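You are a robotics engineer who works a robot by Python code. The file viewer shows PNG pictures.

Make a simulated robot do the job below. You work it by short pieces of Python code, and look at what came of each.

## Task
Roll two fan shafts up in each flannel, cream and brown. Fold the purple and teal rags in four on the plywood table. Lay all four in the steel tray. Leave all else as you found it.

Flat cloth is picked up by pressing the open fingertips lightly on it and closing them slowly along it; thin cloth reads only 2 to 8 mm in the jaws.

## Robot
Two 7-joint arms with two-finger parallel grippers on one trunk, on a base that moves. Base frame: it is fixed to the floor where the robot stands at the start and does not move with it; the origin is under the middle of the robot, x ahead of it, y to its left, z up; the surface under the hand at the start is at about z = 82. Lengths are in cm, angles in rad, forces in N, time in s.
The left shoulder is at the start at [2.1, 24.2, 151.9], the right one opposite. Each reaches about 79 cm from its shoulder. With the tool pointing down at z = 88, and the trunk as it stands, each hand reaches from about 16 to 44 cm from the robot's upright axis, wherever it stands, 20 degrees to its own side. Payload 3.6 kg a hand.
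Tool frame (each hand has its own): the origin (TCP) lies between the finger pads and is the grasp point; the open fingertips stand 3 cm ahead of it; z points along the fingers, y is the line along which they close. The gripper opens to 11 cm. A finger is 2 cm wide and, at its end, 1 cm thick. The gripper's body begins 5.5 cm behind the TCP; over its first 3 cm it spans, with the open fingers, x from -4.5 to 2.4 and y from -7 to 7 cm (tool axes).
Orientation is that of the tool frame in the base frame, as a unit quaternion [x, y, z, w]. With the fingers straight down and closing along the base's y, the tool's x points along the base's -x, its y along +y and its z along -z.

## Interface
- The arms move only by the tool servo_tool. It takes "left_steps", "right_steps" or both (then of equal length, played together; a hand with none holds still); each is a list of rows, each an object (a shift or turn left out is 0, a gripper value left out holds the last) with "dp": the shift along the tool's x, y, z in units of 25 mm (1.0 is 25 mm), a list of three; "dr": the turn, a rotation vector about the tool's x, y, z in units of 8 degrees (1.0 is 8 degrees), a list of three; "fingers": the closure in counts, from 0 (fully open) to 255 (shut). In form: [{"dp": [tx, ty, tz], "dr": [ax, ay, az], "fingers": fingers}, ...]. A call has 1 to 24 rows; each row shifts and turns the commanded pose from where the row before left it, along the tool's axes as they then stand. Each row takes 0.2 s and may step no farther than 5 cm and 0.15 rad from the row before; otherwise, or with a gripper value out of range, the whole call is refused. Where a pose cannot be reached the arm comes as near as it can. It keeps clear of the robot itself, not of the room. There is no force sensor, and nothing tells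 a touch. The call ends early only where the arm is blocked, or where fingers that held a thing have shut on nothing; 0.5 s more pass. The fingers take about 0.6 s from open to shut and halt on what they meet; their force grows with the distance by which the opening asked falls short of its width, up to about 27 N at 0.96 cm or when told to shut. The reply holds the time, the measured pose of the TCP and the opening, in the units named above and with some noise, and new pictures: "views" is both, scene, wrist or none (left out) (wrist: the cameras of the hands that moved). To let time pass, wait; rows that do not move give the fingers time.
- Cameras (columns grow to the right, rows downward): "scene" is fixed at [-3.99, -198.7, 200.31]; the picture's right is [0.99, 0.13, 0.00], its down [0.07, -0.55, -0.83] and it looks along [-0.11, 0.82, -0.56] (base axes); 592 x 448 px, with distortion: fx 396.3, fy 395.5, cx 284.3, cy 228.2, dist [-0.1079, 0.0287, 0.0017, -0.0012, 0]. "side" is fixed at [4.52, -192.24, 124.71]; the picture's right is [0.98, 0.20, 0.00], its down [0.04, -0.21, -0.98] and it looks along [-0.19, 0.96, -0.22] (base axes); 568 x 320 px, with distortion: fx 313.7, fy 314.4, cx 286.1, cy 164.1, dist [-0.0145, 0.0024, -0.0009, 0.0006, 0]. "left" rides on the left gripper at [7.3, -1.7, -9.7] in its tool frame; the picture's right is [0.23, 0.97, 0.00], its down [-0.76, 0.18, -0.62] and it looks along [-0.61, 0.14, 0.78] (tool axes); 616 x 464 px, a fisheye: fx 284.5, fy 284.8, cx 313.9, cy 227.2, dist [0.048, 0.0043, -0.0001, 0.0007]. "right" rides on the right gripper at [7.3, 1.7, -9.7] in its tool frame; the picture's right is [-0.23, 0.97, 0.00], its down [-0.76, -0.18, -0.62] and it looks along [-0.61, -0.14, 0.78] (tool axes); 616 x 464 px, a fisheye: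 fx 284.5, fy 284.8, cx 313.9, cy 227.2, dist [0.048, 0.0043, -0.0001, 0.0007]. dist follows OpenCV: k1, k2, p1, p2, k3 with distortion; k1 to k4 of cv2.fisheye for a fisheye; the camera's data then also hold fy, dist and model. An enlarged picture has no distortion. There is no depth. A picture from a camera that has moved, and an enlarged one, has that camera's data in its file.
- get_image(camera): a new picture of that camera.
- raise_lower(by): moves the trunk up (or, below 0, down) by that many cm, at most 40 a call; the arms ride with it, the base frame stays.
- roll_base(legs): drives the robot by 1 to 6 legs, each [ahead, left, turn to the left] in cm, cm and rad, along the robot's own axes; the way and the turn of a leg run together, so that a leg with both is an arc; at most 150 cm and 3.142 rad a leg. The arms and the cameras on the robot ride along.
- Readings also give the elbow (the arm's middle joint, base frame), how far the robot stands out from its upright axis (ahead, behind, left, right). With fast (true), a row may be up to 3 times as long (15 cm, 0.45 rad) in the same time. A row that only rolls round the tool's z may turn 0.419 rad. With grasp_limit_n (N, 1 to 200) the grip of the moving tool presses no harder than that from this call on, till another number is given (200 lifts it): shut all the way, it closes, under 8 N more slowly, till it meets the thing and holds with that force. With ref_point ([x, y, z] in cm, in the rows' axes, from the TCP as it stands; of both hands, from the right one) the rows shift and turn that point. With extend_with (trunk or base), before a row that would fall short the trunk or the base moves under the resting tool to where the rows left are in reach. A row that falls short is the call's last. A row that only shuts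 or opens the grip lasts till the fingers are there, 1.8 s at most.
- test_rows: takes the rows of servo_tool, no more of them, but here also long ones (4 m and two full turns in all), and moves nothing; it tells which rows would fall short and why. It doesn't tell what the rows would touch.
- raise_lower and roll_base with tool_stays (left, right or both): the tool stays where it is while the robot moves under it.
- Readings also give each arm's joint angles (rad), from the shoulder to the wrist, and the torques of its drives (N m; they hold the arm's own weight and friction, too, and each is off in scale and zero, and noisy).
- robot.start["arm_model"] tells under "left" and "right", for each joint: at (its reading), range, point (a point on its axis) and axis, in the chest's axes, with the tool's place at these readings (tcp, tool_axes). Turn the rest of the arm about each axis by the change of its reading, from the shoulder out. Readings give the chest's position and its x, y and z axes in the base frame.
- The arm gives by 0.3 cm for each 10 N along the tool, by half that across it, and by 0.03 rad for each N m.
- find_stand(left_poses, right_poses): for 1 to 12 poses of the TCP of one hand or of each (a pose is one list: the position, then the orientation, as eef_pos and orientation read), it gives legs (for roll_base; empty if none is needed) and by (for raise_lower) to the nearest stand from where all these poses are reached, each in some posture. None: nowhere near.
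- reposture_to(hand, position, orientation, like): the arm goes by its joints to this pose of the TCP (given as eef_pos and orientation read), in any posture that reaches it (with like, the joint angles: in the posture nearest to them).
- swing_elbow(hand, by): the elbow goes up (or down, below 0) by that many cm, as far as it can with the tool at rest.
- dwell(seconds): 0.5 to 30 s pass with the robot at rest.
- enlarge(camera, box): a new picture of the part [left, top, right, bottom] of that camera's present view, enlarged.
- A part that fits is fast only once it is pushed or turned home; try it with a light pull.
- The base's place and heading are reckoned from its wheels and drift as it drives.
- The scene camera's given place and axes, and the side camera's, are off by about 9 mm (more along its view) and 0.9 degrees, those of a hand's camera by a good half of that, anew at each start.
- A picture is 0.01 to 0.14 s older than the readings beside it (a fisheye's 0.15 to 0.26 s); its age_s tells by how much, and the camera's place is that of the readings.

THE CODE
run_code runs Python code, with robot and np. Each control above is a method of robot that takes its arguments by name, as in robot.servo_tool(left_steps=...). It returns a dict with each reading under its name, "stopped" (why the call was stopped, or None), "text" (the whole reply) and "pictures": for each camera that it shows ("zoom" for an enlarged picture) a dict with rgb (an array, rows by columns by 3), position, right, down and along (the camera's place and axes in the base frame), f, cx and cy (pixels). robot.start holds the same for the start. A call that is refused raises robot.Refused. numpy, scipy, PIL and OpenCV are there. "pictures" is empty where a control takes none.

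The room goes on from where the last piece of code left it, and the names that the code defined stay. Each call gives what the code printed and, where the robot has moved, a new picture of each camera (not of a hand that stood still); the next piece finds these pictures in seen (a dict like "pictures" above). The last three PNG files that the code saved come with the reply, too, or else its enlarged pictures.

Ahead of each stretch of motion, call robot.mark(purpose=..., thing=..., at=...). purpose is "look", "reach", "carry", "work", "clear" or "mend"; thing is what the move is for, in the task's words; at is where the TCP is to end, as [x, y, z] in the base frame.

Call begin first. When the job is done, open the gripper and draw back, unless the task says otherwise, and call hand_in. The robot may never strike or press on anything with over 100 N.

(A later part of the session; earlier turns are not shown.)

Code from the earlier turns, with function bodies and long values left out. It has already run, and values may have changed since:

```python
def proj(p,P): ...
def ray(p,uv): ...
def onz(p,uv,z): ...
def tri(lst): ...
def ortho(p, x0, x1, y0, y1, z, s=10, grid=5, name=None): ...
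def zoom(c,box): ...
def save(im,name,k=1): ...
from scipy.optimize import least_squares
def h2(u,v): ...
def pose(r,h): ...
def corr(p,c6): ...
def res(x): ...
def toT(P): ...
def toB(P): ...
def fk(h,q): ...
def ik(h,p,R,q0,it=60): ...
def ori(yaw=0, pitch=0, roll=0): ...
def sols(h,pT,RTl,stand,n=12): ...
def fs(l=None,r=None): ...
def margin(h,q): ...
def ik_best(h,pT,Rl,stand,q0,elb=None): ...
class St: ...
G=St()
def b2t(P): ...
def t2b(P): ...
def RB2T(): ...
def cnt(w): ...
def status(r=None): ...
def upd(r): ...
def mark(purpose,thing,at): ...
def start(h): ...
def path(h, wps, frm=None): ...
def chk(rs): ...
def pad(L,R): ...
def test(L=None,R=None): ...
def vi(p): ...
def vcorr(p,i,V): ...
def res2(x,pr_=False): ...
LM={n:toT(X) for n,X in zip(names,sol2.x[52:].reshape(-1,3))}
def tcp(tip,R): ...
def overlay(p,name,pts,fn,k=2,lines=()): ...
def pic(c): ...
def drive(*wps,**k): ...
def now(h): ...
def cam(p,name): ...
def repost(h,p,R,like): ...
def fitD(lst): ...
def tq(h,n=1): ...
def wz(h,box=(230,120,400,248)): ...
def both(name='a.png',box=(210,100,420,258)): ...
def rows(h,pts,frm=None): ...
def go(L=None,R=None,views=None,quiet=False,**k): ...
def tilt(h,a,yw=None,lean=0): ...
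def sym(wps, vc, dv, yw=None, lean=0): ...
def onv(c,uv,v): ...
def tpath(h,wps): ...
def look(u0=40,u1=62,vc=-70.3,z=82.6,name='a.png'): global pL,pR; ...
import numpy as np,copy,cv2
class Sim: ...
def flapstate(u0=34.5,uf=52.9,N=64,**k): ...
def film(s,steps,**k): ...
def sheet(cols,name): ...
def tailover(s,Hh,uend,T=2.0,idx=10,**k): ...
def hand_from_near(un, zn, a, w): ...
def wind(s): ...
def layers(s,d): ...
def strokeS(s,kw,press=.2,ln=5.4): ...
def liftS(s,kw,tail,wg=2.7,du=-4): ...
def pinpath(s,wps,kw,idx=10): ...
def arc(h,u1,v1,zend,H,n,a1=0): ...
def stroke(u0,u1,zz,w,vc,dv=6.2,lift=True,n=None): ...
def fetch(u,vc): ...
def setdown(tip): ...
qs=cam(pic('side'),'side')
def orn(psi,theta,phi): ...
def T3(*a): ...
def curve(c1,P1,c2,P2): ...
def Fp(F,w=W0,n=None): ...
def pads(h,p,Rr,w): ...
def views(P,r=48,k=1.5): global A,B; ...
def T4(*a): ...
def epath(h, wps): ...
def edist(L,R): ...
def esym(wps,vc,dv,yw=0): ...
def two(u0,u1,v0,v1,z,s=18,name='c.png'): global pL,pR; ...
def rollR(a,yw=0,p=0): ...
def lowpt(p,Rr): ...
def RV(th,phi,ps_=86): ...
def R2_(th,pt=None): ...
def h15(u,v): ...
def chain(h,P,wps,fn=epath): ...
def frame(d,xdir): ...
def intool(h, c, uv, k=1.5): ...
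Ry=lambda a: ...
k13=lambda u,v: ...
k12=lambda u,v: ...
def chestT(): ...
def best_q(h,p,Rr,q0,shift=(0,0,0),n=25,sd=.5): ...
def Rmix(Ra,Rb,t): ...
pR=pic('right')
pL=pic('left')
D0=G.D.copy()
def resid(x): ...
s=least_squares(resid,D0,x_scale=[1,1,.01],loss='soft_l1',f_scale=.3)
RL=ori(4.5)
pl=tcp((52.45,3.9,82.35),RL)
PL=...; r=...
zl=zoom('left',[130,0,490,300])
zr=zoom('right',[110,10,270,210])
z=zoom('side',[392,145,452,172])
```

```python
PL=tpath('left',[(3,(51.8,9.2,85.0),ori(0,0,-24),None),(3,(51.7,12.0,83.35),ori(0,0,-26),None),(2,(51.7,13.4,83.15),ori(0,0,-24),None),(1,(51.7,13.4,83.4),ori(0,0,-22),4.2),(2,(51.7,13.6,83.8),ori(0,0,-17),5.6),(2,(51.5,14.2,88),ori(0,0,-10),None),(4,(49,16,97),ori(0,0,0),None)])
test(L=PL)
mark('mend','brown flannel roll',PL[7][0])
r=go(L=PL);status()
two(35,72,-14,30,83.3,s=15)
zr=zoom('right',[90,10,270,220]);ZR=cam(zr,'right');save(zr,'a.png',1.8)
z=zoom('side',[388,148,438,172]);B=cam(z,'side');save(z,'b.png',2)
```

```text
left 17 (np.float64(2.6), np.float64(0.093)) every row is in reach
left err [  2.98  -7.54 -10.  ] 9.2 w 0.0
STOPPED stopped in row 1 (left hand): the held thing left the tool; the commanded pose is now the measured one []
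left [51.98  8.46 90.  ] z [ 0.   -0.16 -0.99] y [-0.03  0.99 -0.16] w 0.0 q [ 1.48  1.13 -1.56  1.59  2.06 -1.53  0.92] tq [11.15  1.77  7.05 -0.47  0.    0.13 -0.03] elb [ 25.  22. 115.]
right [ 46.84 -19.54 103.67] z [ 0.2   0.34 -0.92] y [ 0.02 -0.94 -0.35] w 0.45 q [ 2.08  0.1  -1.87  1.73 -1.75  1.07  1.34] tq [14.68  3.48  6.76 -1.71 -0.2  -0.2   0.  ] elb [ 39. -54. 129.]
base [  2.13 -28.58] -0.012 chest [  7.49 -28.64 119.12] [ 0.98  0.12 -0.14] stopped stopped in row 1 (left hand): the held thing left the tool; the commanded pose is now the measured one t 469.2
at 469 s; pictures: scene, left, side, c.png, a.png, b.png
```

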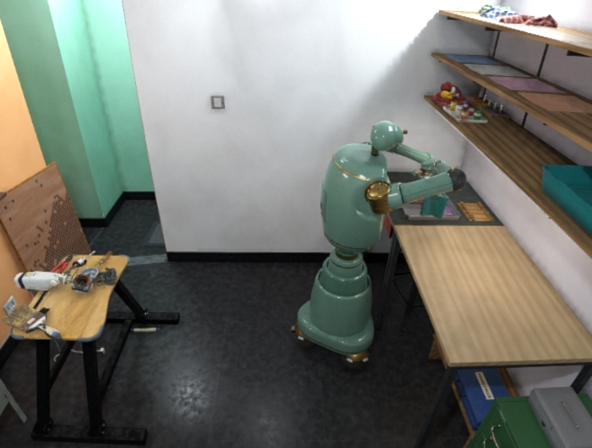

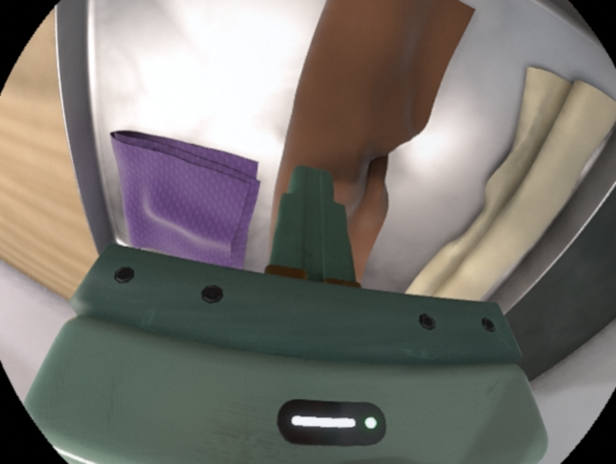

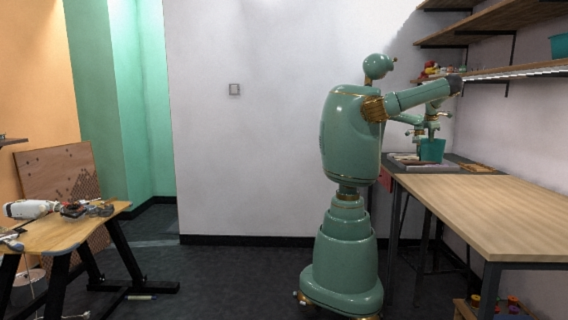

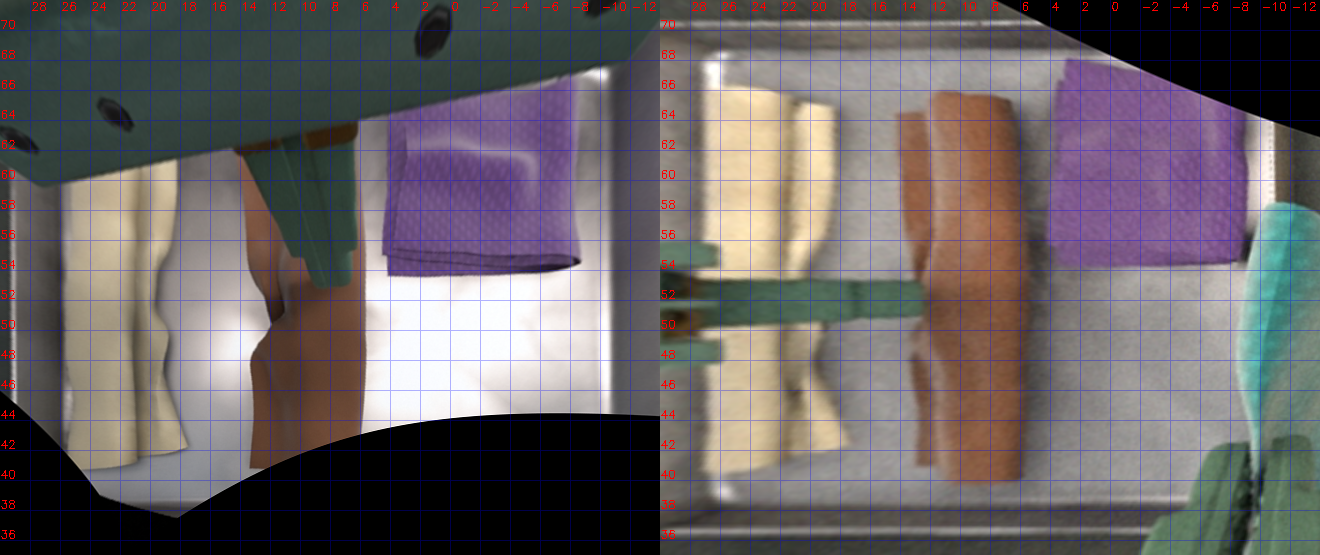

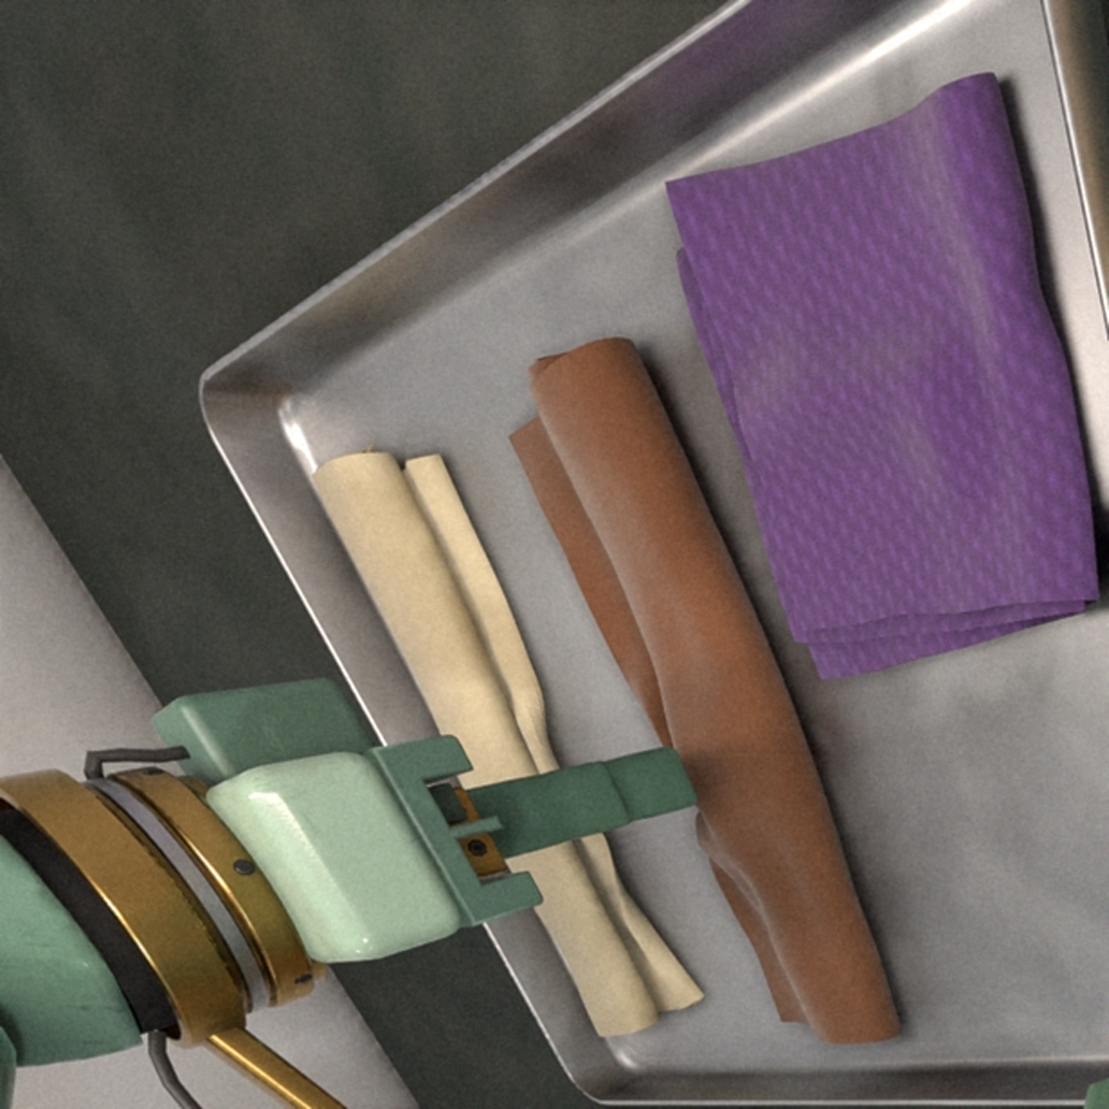

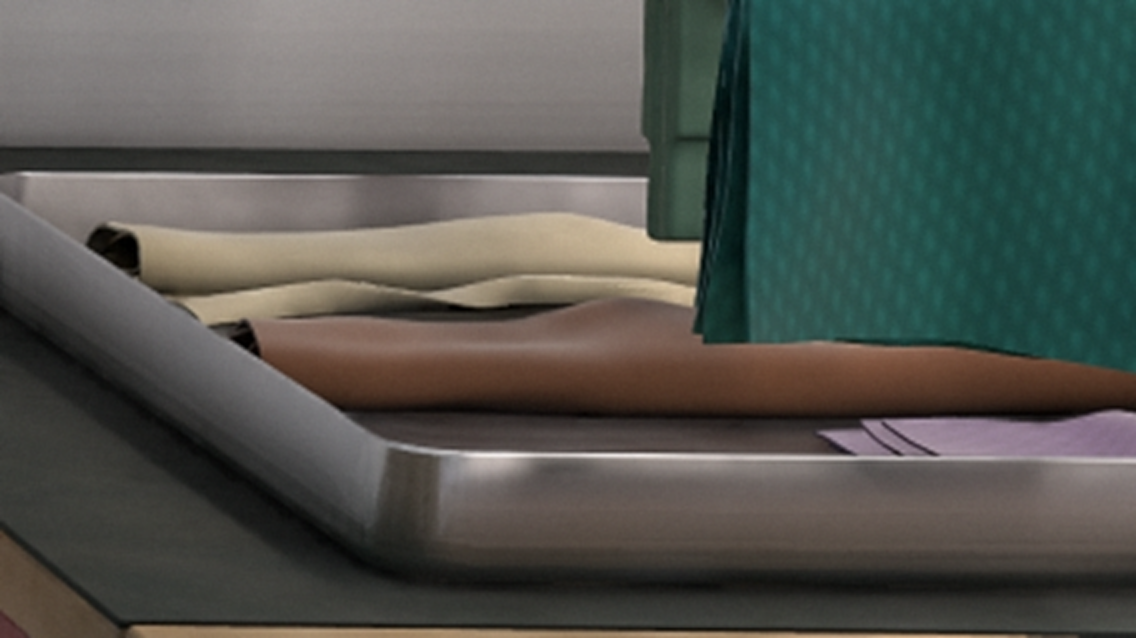

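```python
z=zoom('side',[389,154,405,168]);save((np.clip(z['rgb']/170,0,1)**.6*255).astype(np.uint8),'b.png',1.5)
zl=zoom('left',[250,0,616,300]);ZL=cam(zl,'left');save(zl,'c.png',1.8)
z=zoom('scene',[392,180,450,218]);A=cam(z,'scene');save(z,'a.png',1.8)
```

```text
at 469 s; pictures: b.png, c.png, a.png
```

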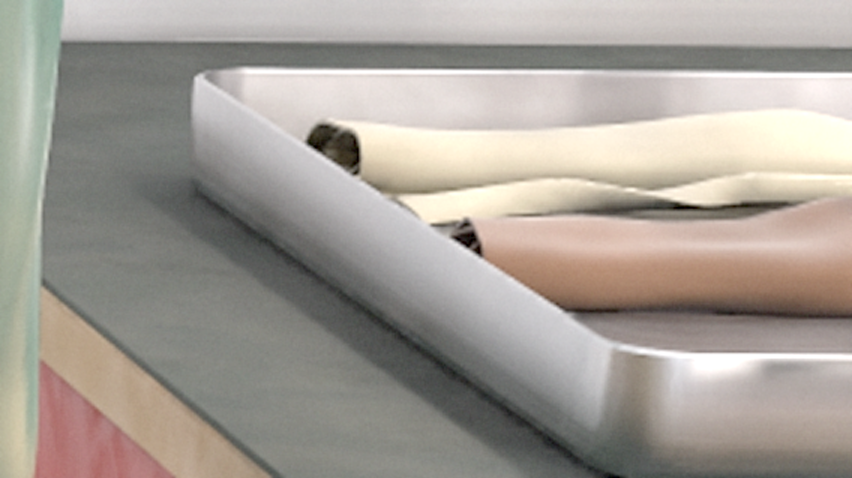

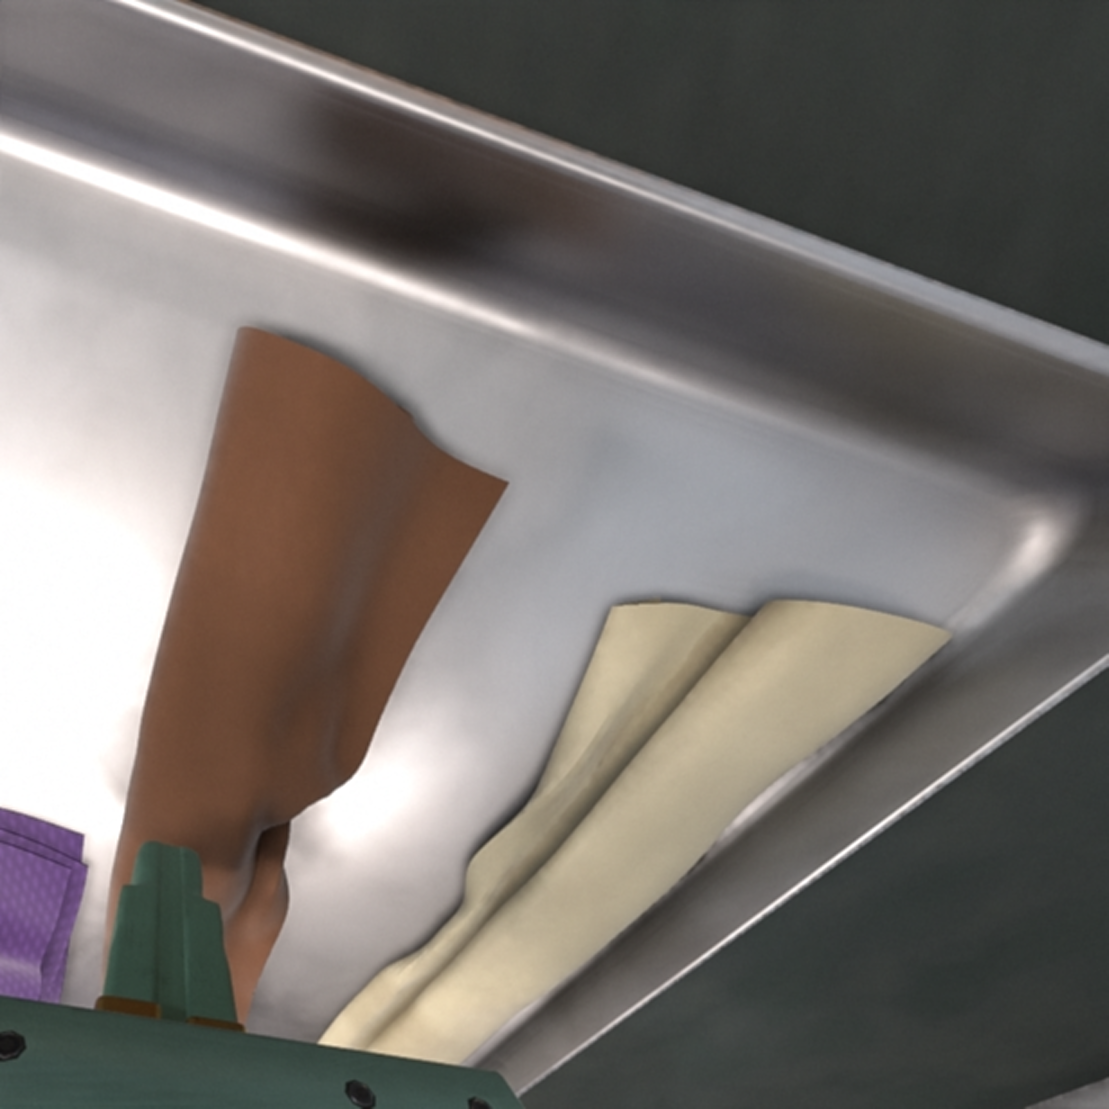

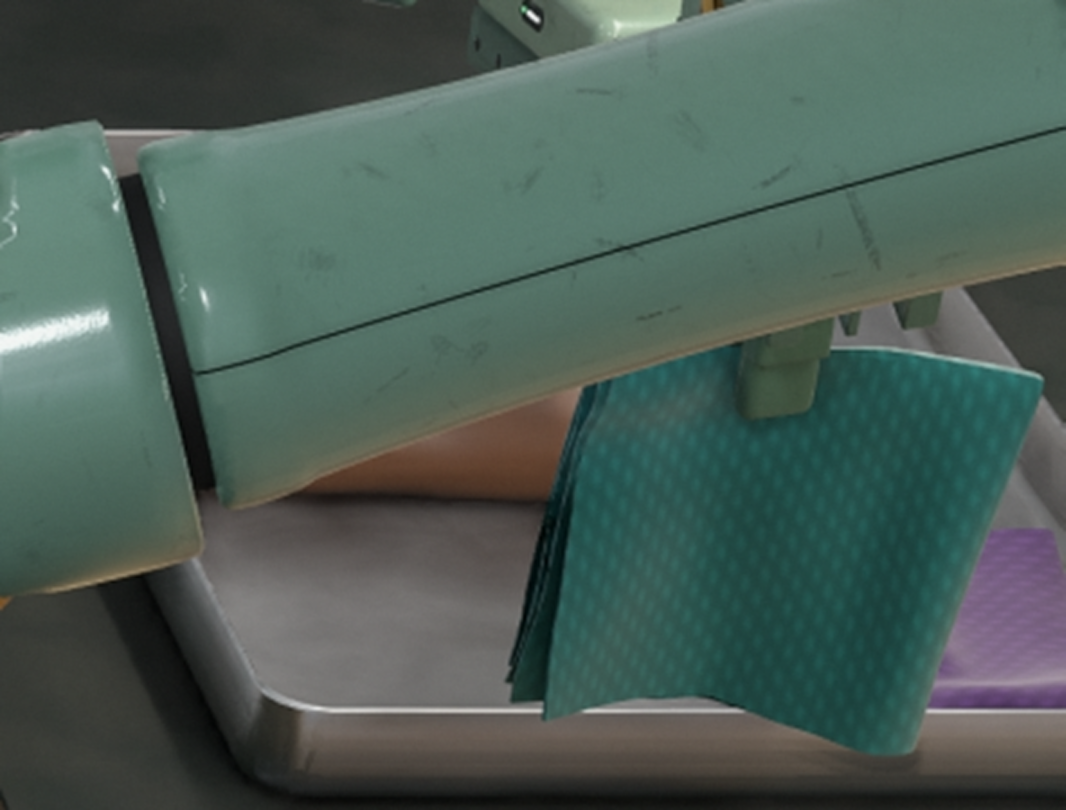

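```python
status()
```

```text
left [51.98  8.46 90.  ] z [ 0.   -0.16 -0.99] y [-0.03  0.99 -0.16] w 0.0 q [ 1.48  1.13 -1.56  1.59  2.06 -1.53  0.92] tq [11.15  1.77  7.05 -0.47  0.    0.13 -0.03] elb [ 25.  22. 115.]
right [ 46.84 -19.54 103.67] z [ 0.2   0.34 -0.92] y [ 0.02 -0.94 -0.35] w 0.45 q [ 2.08  0.1  -1.87  1.73 -1.75  1.07  1.34] tq [14.68  3.48  6.76 -1.71 -0.2  -0.2   0.  ] elb [ 39. -54. 129.]
base [  2.13 -28.58] -0.012 chest [  7.49 -28.64 119.12] [ 0.98  0.12 -0.14] stopped stopped in row 1 (left hand): the held thing left the tool; the commanded pose is now the measured one t 469.2
at 469 s; pictures: none, as the robot has not moved
```

```python
views([52,0,88],r=60,k=1.5)
pR=pic('right');pL=pic('left')
im=np.hstack([pL['rgb'],pR['rgb']])
from PIL import Image
Image.fromarray(im).resize((im.shape[1]*3//2,im.shape[0]*3//2),Image.LANCZOS).save('c.png')
```

```text
at 469 s; pictures: a.png, b.png, c.png
```

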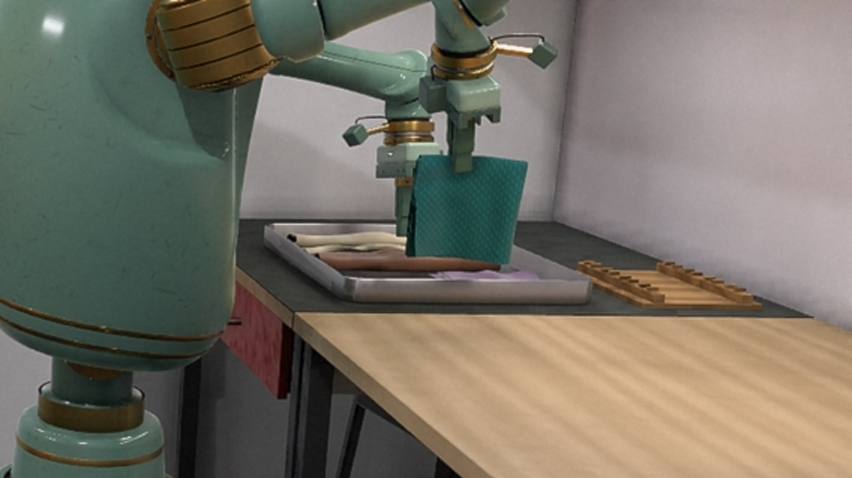

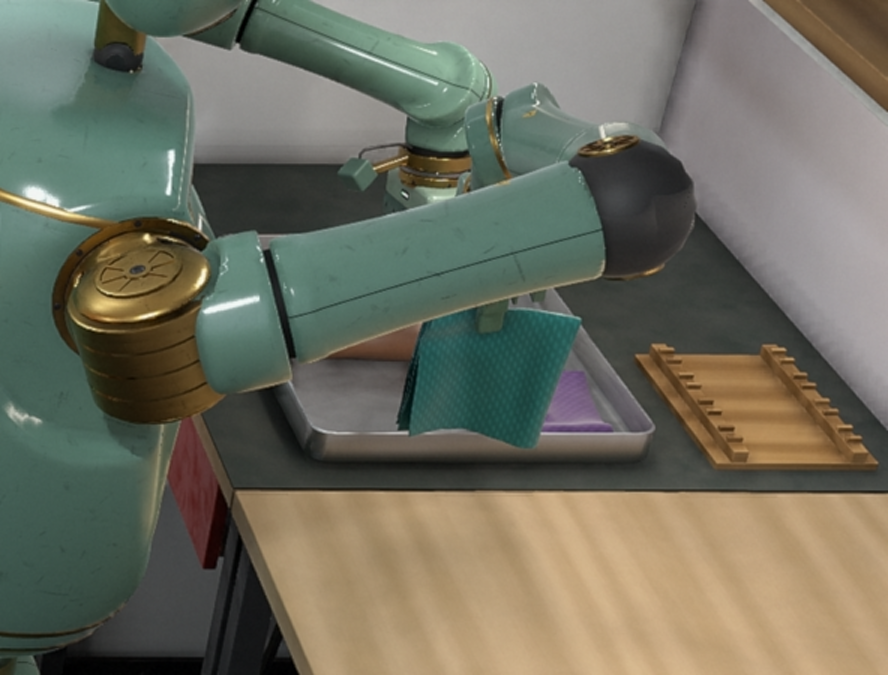

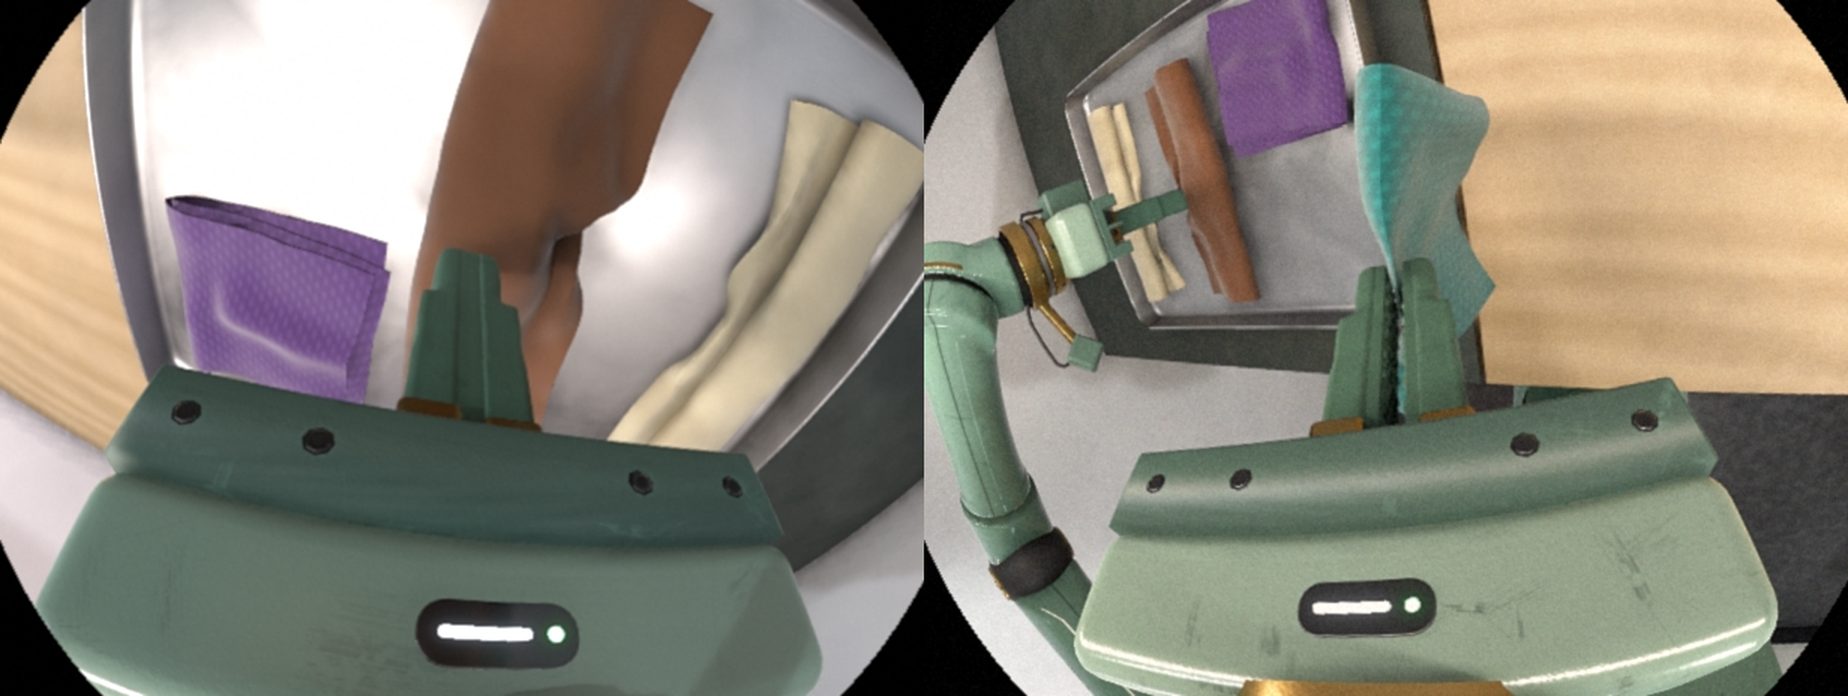

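```python
views([45,14,84],r=24,k=1.5)
two(34,72,-14,30,83,s=20)
```

```text
at 469 s; pictures: a.png, b.png, c.png
```

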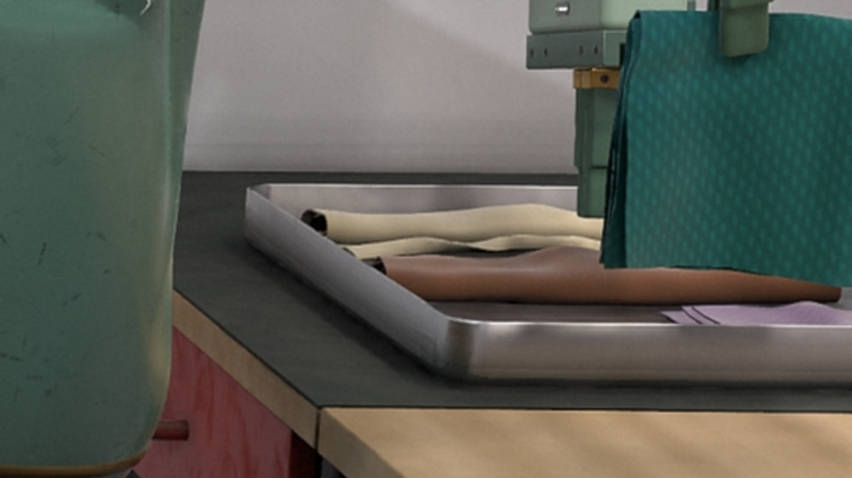

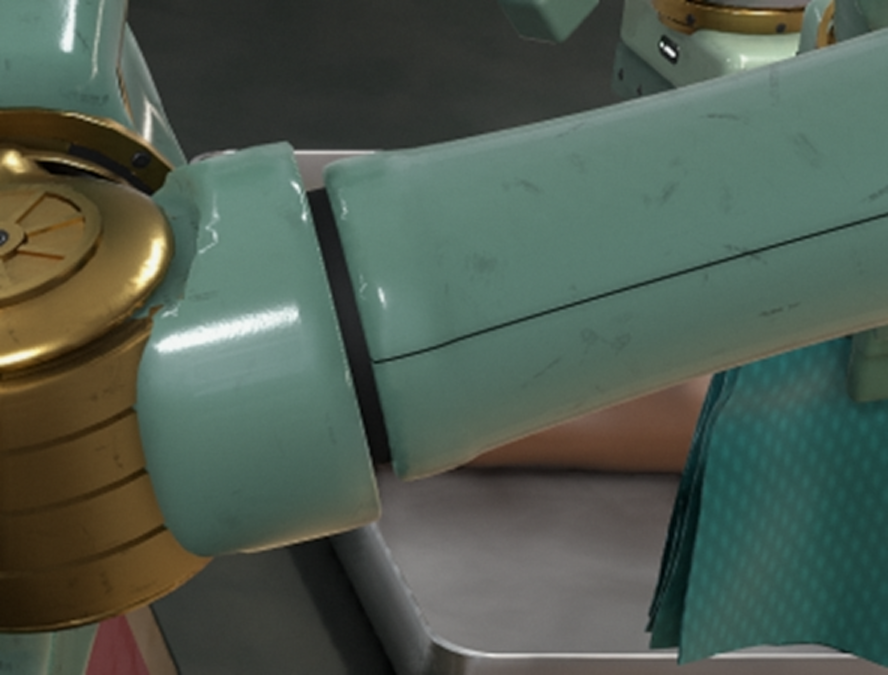

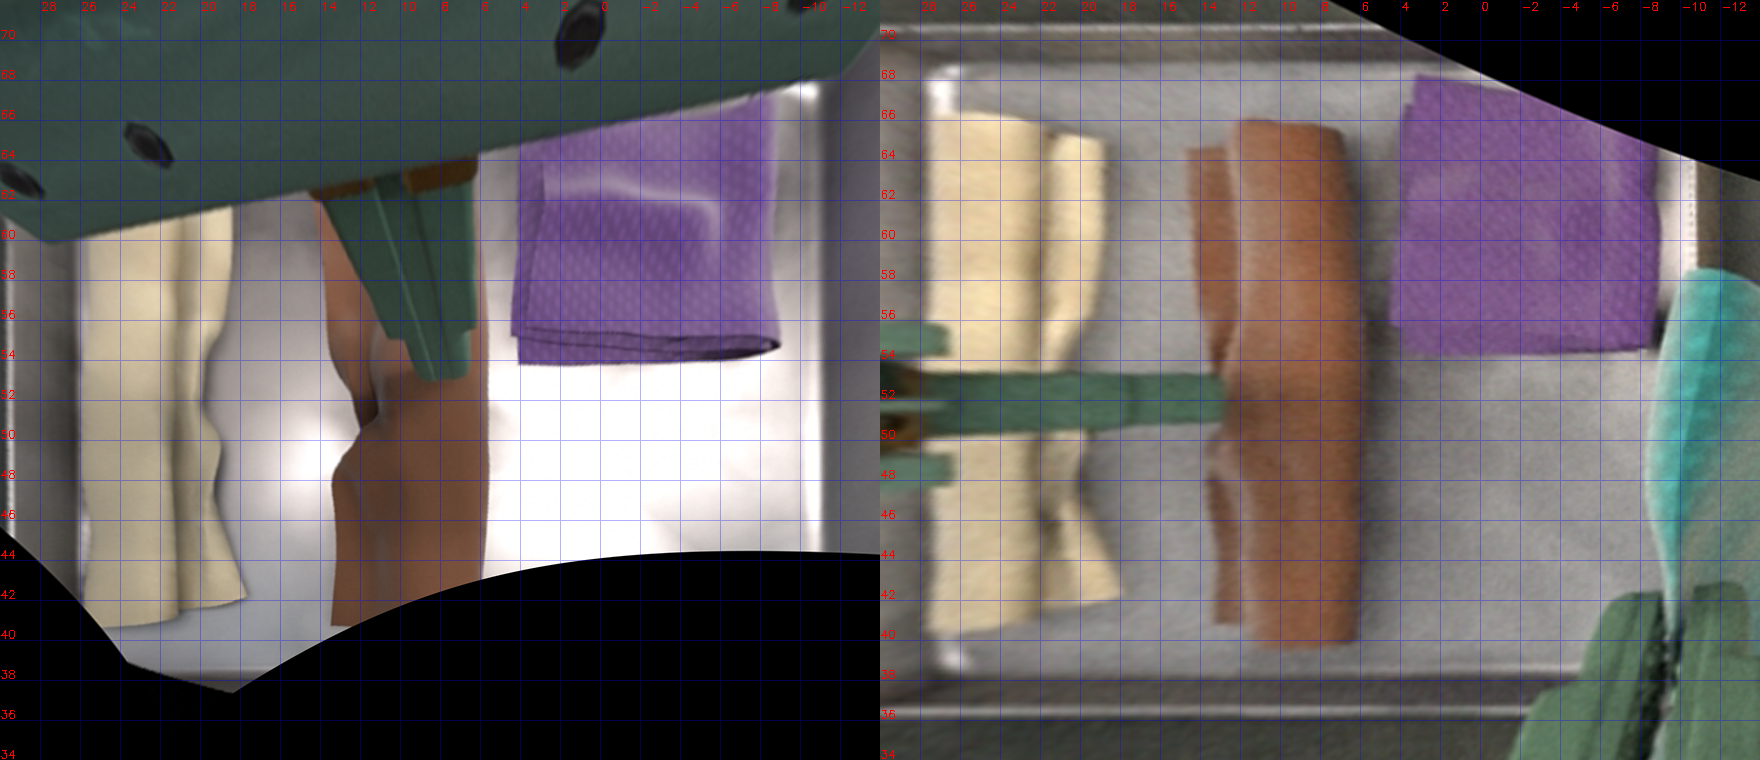

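```python
z=zoom('left',[270,0,616,260]);ZL=cam(z,'left');save(z,'a.png',1.5)
z=zoom('right',[90,20,250,220]);ZR=cam(z,'right');save(z,'b.png',1.5)
c=proj(qs,np.array([[42,14,83.5]]))[0];z=zoom('side',[c[0]-12,c[1]-8,c[0]+14,c[1]+8]);ZS=cam(z,'side');save(z,'c.png',1.5)
print(ZL['position'],ZR['position'])
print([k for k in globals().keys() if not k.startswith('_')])
```

```text
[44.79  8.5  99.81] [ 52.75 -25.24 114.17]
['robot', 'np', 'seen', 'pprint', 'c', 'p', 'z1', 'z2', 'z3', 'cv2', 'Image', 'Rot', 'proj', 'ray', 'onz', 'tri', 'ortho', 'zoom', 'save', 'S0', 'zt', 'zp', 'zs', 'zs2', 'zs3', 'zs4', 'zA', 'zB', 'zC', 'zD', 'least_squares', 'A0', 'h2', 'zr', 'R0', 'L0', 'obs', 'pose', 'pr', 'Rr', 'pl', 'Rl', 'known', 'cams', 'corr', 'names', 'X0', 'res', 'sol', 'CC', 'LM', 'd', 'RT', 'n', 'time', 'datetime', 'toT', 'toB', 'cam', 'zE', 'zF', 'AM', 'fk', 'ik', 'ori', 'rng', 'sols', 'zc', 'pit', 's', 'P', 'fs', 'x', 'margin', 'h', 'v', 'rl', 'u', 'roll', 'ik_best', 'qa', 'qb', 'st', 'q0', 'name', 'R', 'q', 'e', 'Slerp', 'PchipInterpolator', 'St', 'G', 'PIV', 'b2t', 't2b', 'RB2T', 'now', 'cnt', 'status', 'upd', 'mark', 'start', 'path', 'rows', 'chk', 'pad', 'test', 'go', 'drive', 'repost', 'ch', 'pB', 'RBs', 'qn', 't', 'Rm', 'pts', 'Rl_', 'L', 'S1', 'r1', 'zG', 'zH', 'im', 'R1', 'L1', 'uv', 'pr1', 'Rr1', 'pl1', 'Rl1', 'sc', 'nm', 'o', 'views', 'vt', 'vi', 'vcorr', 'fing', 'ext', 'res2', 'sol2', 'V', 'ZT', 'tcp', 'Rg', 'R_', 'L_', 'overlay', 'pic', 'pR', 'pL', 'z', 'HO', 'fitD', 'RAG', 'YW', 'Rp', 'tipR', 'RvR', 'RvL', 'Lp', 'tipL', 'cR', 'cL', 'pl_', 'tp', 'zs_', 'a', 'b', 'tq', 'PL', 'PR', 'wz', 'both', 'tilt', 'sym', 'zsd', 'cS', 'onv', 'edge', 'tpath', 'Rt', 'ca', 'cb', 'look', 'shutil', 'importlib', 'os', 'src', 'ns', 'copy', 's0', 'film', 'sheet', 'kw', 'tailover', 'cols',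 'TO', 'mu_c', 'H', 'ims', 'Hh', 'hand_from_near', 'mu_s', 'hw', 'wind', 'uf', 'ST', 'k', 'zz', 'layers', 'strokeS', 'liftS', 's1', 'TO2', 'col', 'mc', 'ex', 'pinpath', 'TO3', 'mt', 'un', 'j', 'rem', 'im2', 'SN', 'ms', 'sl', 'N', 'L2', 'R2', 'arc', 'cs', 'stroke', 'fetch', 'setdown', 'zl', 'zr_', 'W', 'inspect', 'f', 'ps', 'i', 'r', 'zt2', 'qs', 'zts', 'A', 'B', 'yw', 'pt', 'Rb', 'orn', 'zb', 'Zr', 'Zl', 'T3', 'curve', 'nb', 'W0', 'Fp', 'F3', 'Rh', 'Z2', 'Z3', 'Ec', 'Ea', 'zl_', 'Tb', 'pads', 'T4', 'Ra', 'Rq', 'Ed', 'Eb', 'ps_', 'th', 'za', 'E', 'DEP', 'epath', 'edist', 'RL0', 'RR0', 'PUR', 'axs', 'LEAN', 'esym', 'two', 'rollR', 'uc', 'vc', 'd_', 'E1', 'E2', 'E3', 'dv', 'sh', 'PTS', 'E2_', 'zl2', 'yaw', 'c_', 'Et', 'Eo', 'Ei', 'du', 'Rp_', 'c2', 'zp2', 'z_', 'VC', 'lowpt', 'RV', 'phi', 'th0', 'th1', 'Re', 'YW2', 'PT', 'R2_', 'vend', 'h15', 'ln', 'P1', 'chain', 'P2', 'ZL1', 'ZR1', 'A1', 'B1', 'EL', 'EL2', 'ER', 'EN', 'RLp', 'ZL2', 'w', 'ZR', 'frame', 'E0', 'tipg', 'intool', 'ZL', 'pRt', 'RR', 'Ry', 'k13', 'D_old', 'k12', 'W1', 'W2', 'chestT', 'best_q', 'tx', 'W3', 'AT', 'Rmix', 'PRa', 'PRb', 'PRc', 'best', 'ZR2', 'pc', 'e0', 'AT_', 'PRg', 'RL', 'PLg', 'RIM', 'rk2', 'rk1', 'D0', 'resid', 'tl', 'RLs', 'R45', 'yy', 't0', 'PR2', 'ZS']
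at 469 s; pictures: a.png, b.png, c.png
```

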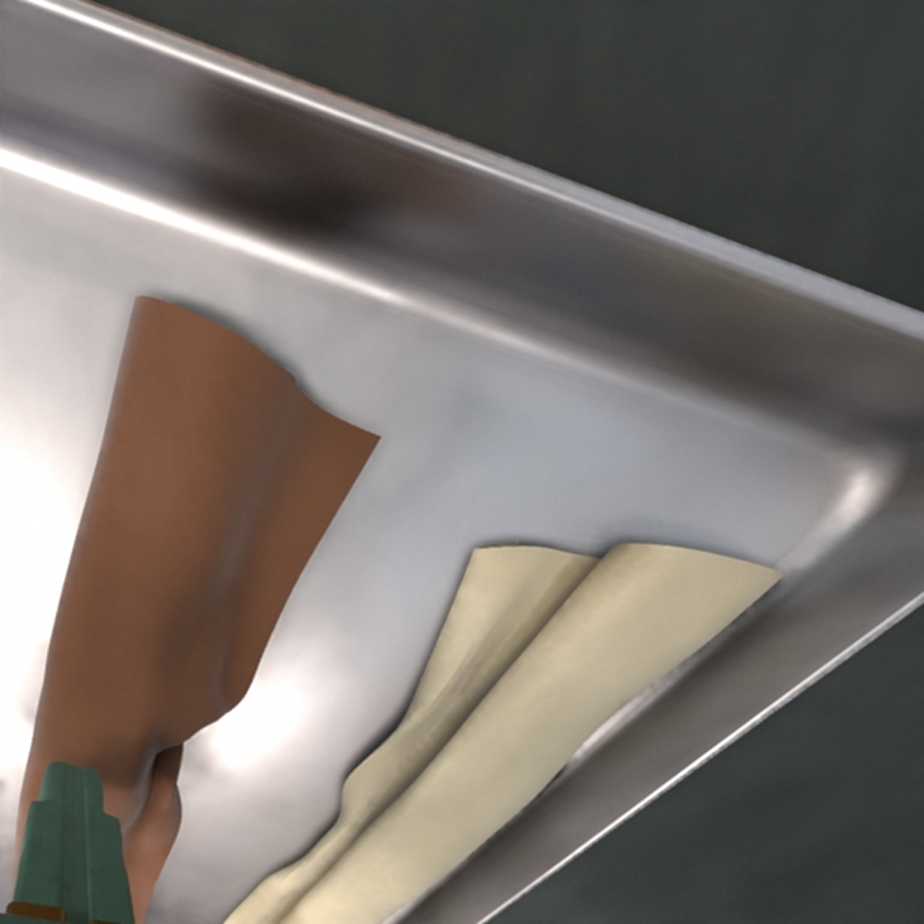

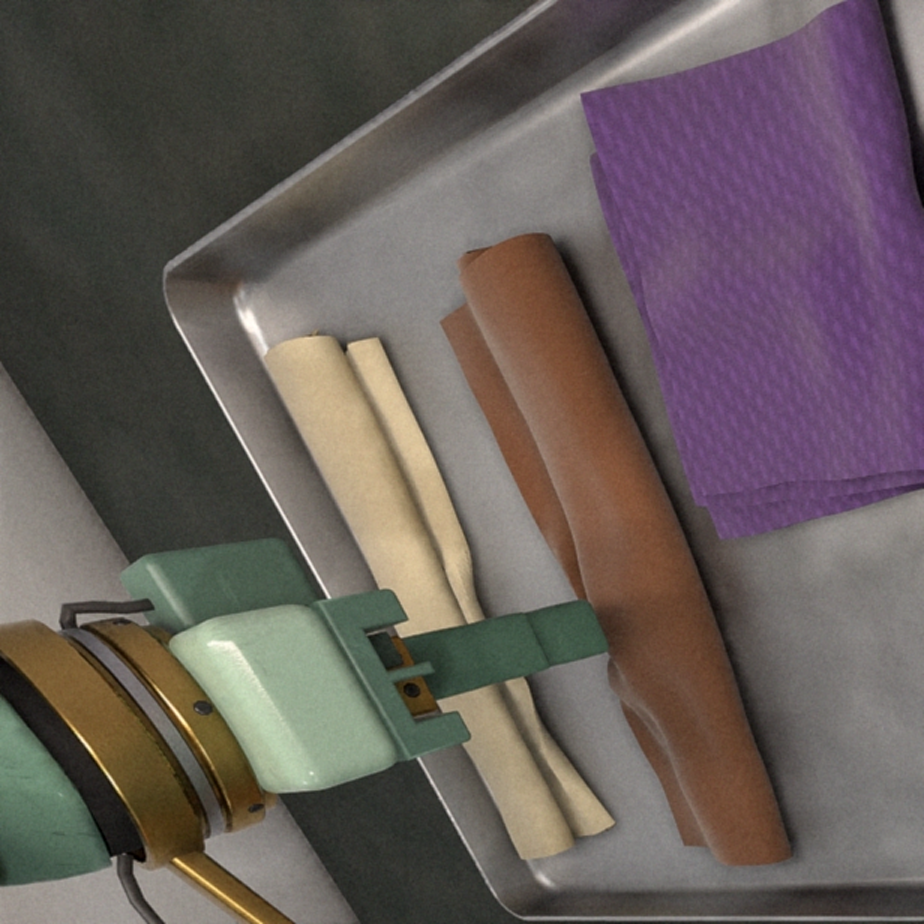

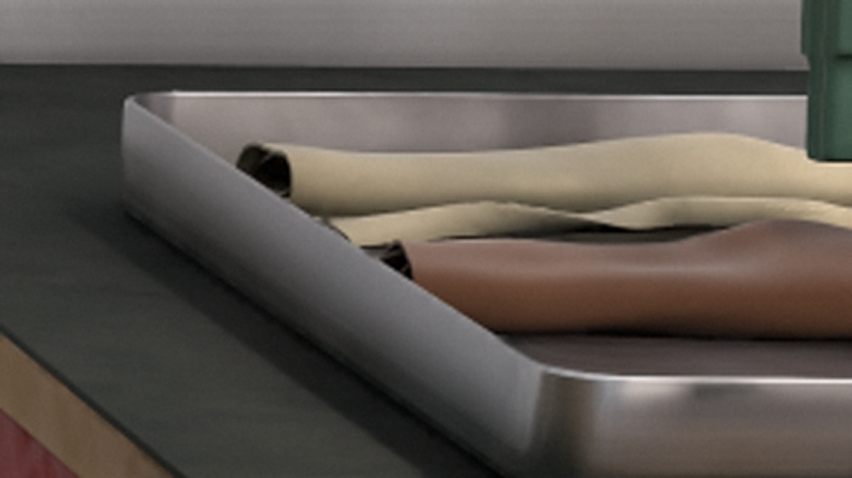

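```python
DV=-14.0-(-28.58)
sft=np.array([0,-DV,0])
def T(u,v,z): return np.array([u,v,z])+sft
PRt=tpath('right',[(5,T(45.3,4.5,97),R2_(38),None),(3,T(45.3,3.5,93.8),R2_(45),None),(4,T(45.3,-1.5,91.0),R2_(50),None),(3,T(45.3,-4.7,87.6),R2_(50),None),(3,T(45.3,-6.8,83.8),R2_(45),None)])
test(None,PRt)
for yw in(-90,90):
    Rs_=ori(yw,0,0)
    PLs=tpath('left',[(12,T(53,24,92),Rs_,8.5),(2,T(53,25,84),Rs_,None),(3,T(53,18,84),Rs_,None),(3,T(53,12,88),Rs_,None),(2,T(53,10,84),Rs_,None),(2,T(53,5,84),Rs_,None)])
    test(PLs)
print([ (j['range']) for j in robot.start['arm_model']['left']['joints']] if 'joints' in robot.start['arm_model']['left'] else robot.start['arm_model']['left'])
```

```text
right 18 (np.float64(2.77), np.float64(0.062)) every row is in reach
left 24 (np.float64(4.04), np.float64(0.134)) every row is in reach
left 24 (np.float64(4.04), np.float64(0.129)) every row is in reach
{'at': [0.16912, -0.08221, -0.52465, 1.63031, 0.84439, -2.29458, 1.36991], 'range': [[-1.15192, 2.96706], [-0.40143, 2.56563], [-2.56563, 2.56563], [0.03491, 2.51327], [-2.86234, 2.86234], [-2.86234, 2.86234], [-3.00197, 3.00197]], 'point': [[1.95, 17.38, 0.02], [1.95, 24.19, 0.02], [3.52, 23.42, -9.17], [9.66, 20.17, -30.08], [17.99, 15.29, -30.66], [34.33, 5.63, -25.86], [34.34, 5.67, -31.36]], 'axis': [[0.0, -1.0, 0.0001], [0.9857, 0.0, 0.1686], [-0.168, 0.0821, 0.9824], [-0.5057, -0.8626, -0.0144], [-0.8347, 0.4934, -0.2446], [-0.8495, -0.177, 0.4969], [-0.0023, -0.0074, 1.0]], 'slides': [False, False, False, False, False, False, False], 'tcp': [34.38, 5.77, -44.86], 'tool_axes': [[-1.0, -0.0006, -0.0023], [-0.0006, 1.0, 0.0074], [0.0023, 0.0074, -1.0]]}
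at 469 s; pictures: scene, side
```

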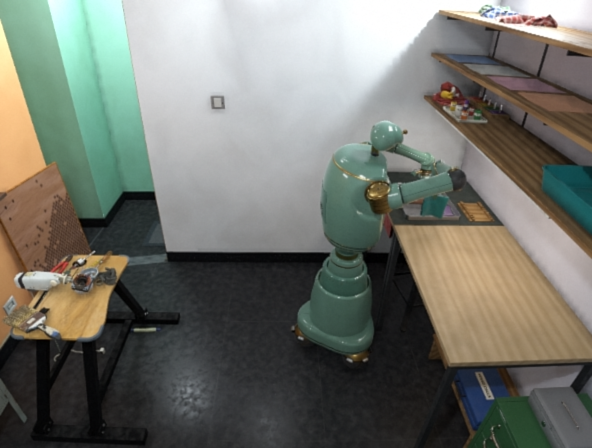

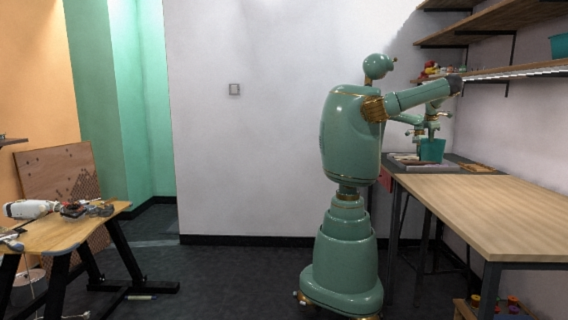

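```python
G.fing['left']=255
PL=tpath('left',[(5,[52.3,7.5,96],ori(-38,0,-3),4.0)])
mark('clear','brown flannel roll',PL[-1][0]);go(PL)
p,R=now('right');mark('carry','teal rag to the steel tray',p+[0,14.6,0])
r=drive((2.1,-14.0,0.0));G.cmd={};status()
two(26,80,-22,32,82,s=15)
```

```text
left err [ 0.02  0.   -0.03] 0.1 w 4.0
left [52.09 22.64 99.02] z [-0.03 -0.04 -1.  ] y [ 0.6   0.79 -0.06] w 4.0 q [ 1.64  1.1  -1.49  1.64  2.22 -1.94  0.52] tq [11.99  0.31  7.11 -0.32  0.01 -0.05  0.03] elb [ 27.  36. 118.]
right [ 46.87  -4.66 103.69] z [ 0.19  0.35 -0.92] y [ 0.04 -0.94 -0.35] w 0.45 q [ 2.08  0.1  -1.87  1.73 -1.75  1.07  1.34] tq [14.47  3.78  6.82 -1.61 -0.18 -0.27 -0.01] elb [ 39. -39. 129.]
base [  2.61 -14.35] 0.002 chest [  7.67 -14.21 119.12] [ 0.98  0.13 -0.14] stopped None t 472.7
at 474 s; pictures: scene, right, left, side, c.png
```

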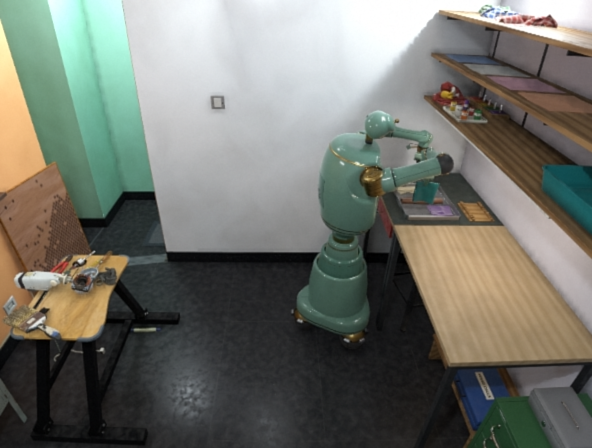

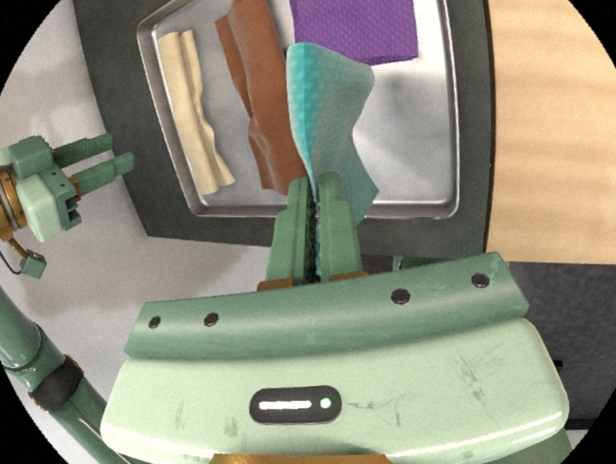

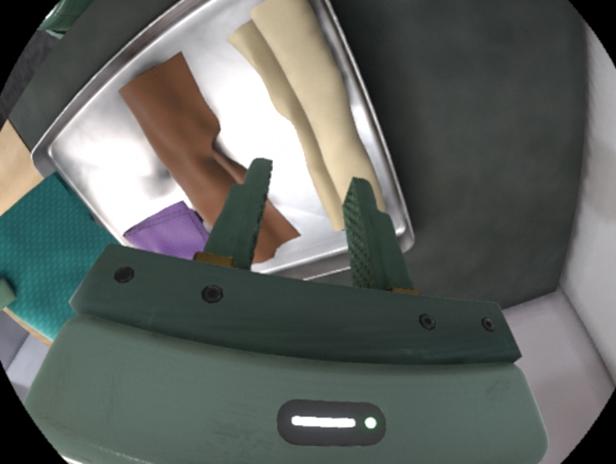

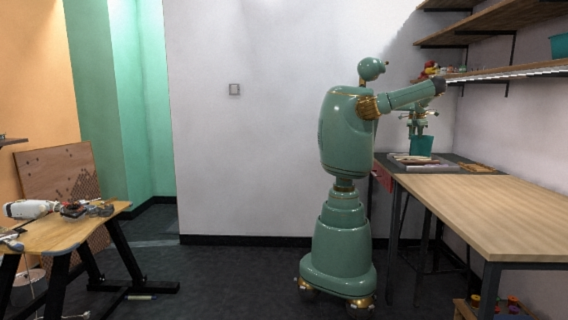

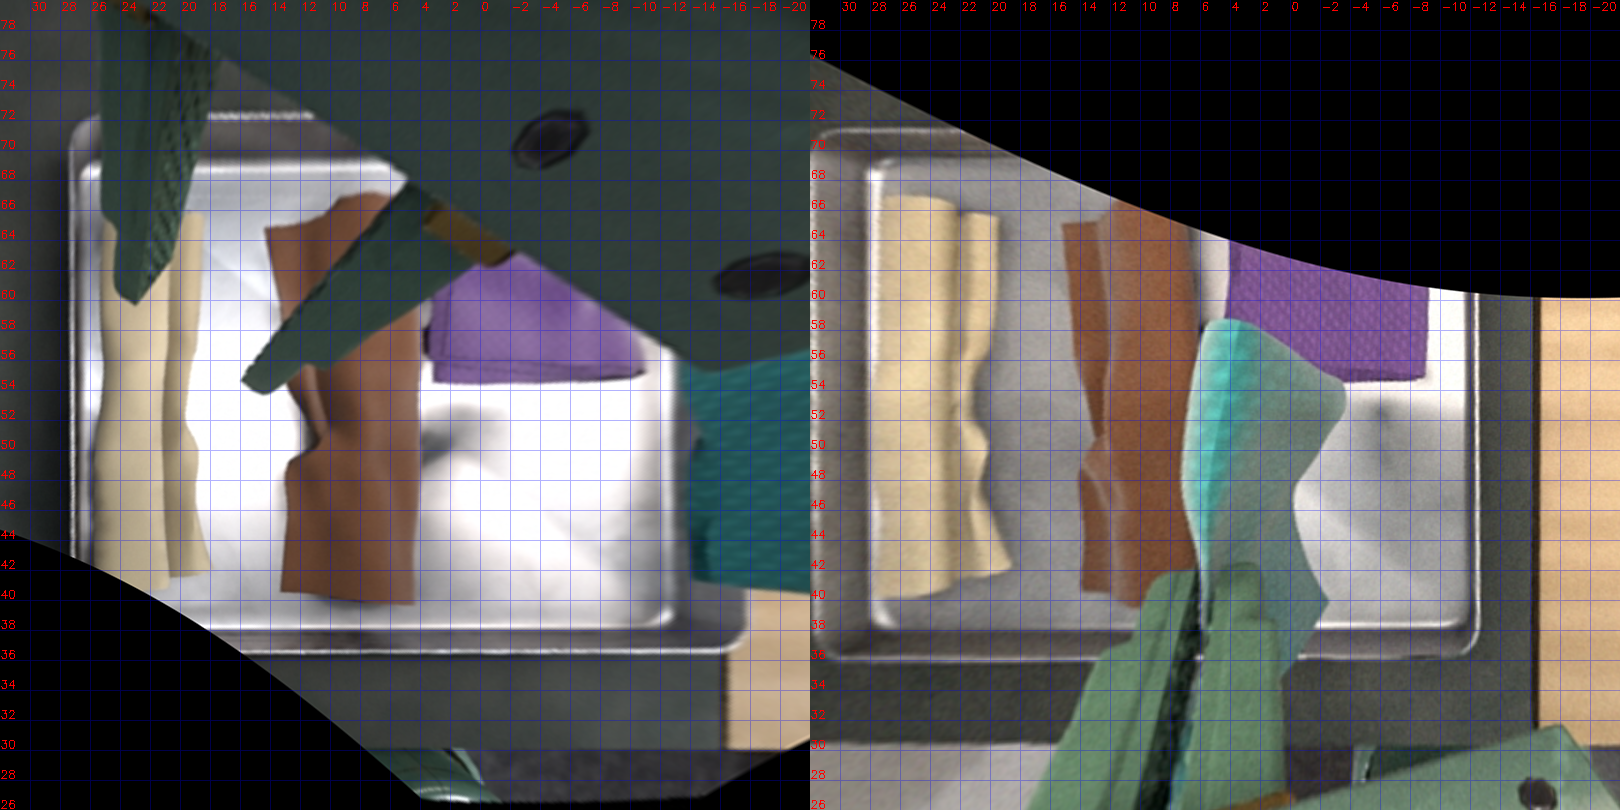

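```python
b0=now('right')[0].copy();G.D=G.D+np.array([.1,0,0]);s_=np.sign((now('right')[0]-b0)[0]);G.D=G.D-np.array([.1,0,0])
G.D=G.D+s_*np.array([-.15,.35,0]);print(now('right')[0]-b0,G.D)
PR=tpath('right',[(7,[45.3,3.0,95.6],R2_(42),None)])
Rs_=ori(-90,0,0)
PL=tpath('left',[(7,[53.2,24.5,94],Rs_,8.0)])
test(PL,PR)
mark('carry','teal rag to the steel tray',PR[-1][0]);go(PL,PR);status()
views([46,2,88],r=32,k=1.5)
pL=pic('left');pR=pic('right')
```

```text
[-0.15  0.35  0.  ] [-0.81 -0.25  0.  ]
left 7 (np.float64(0.4), np.float64(0.132)) right 7 (np.float64(1.2), np.float64(0.054)) every row is in reach
left err [-0.03  0.02  0.02] 0.3 w 8.0
right err [ 0.04  0.06 -0.07] 0.3 w 0.45
left [53.17 24.52 97.02] z [-0. -0. -1.] y [ 1. -0. -0.] w 8.0 q [ 1.49  1.08 -1.35  1.59  2.1  -1.95 -0.43] tq [11.87  2.15  7.11  0.25 -0.18  0.07  0.05] elb [ 27.  36. 116.]
right [44.77  1.08 97.71] z [ 0.19  0.66 -0.73] y [ 0.02 -0.74 -0.67] w 0.45 q [ 1.78  0.13 -1.86  1.8  -2.19  0.7   1.81] tq [14.48  2.03  7.91  0.54 -0.26 -0.55  0.03] elb [ 41. -39. 120.]
base [  2.46 -14.01] 0.002 chest [  7.49 -13.82 119.15] [ 0.98  0.13 -0.14] stopped None t 476.6
at 478 s; pictures: scene, right, left, side, a.png, b.png
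```

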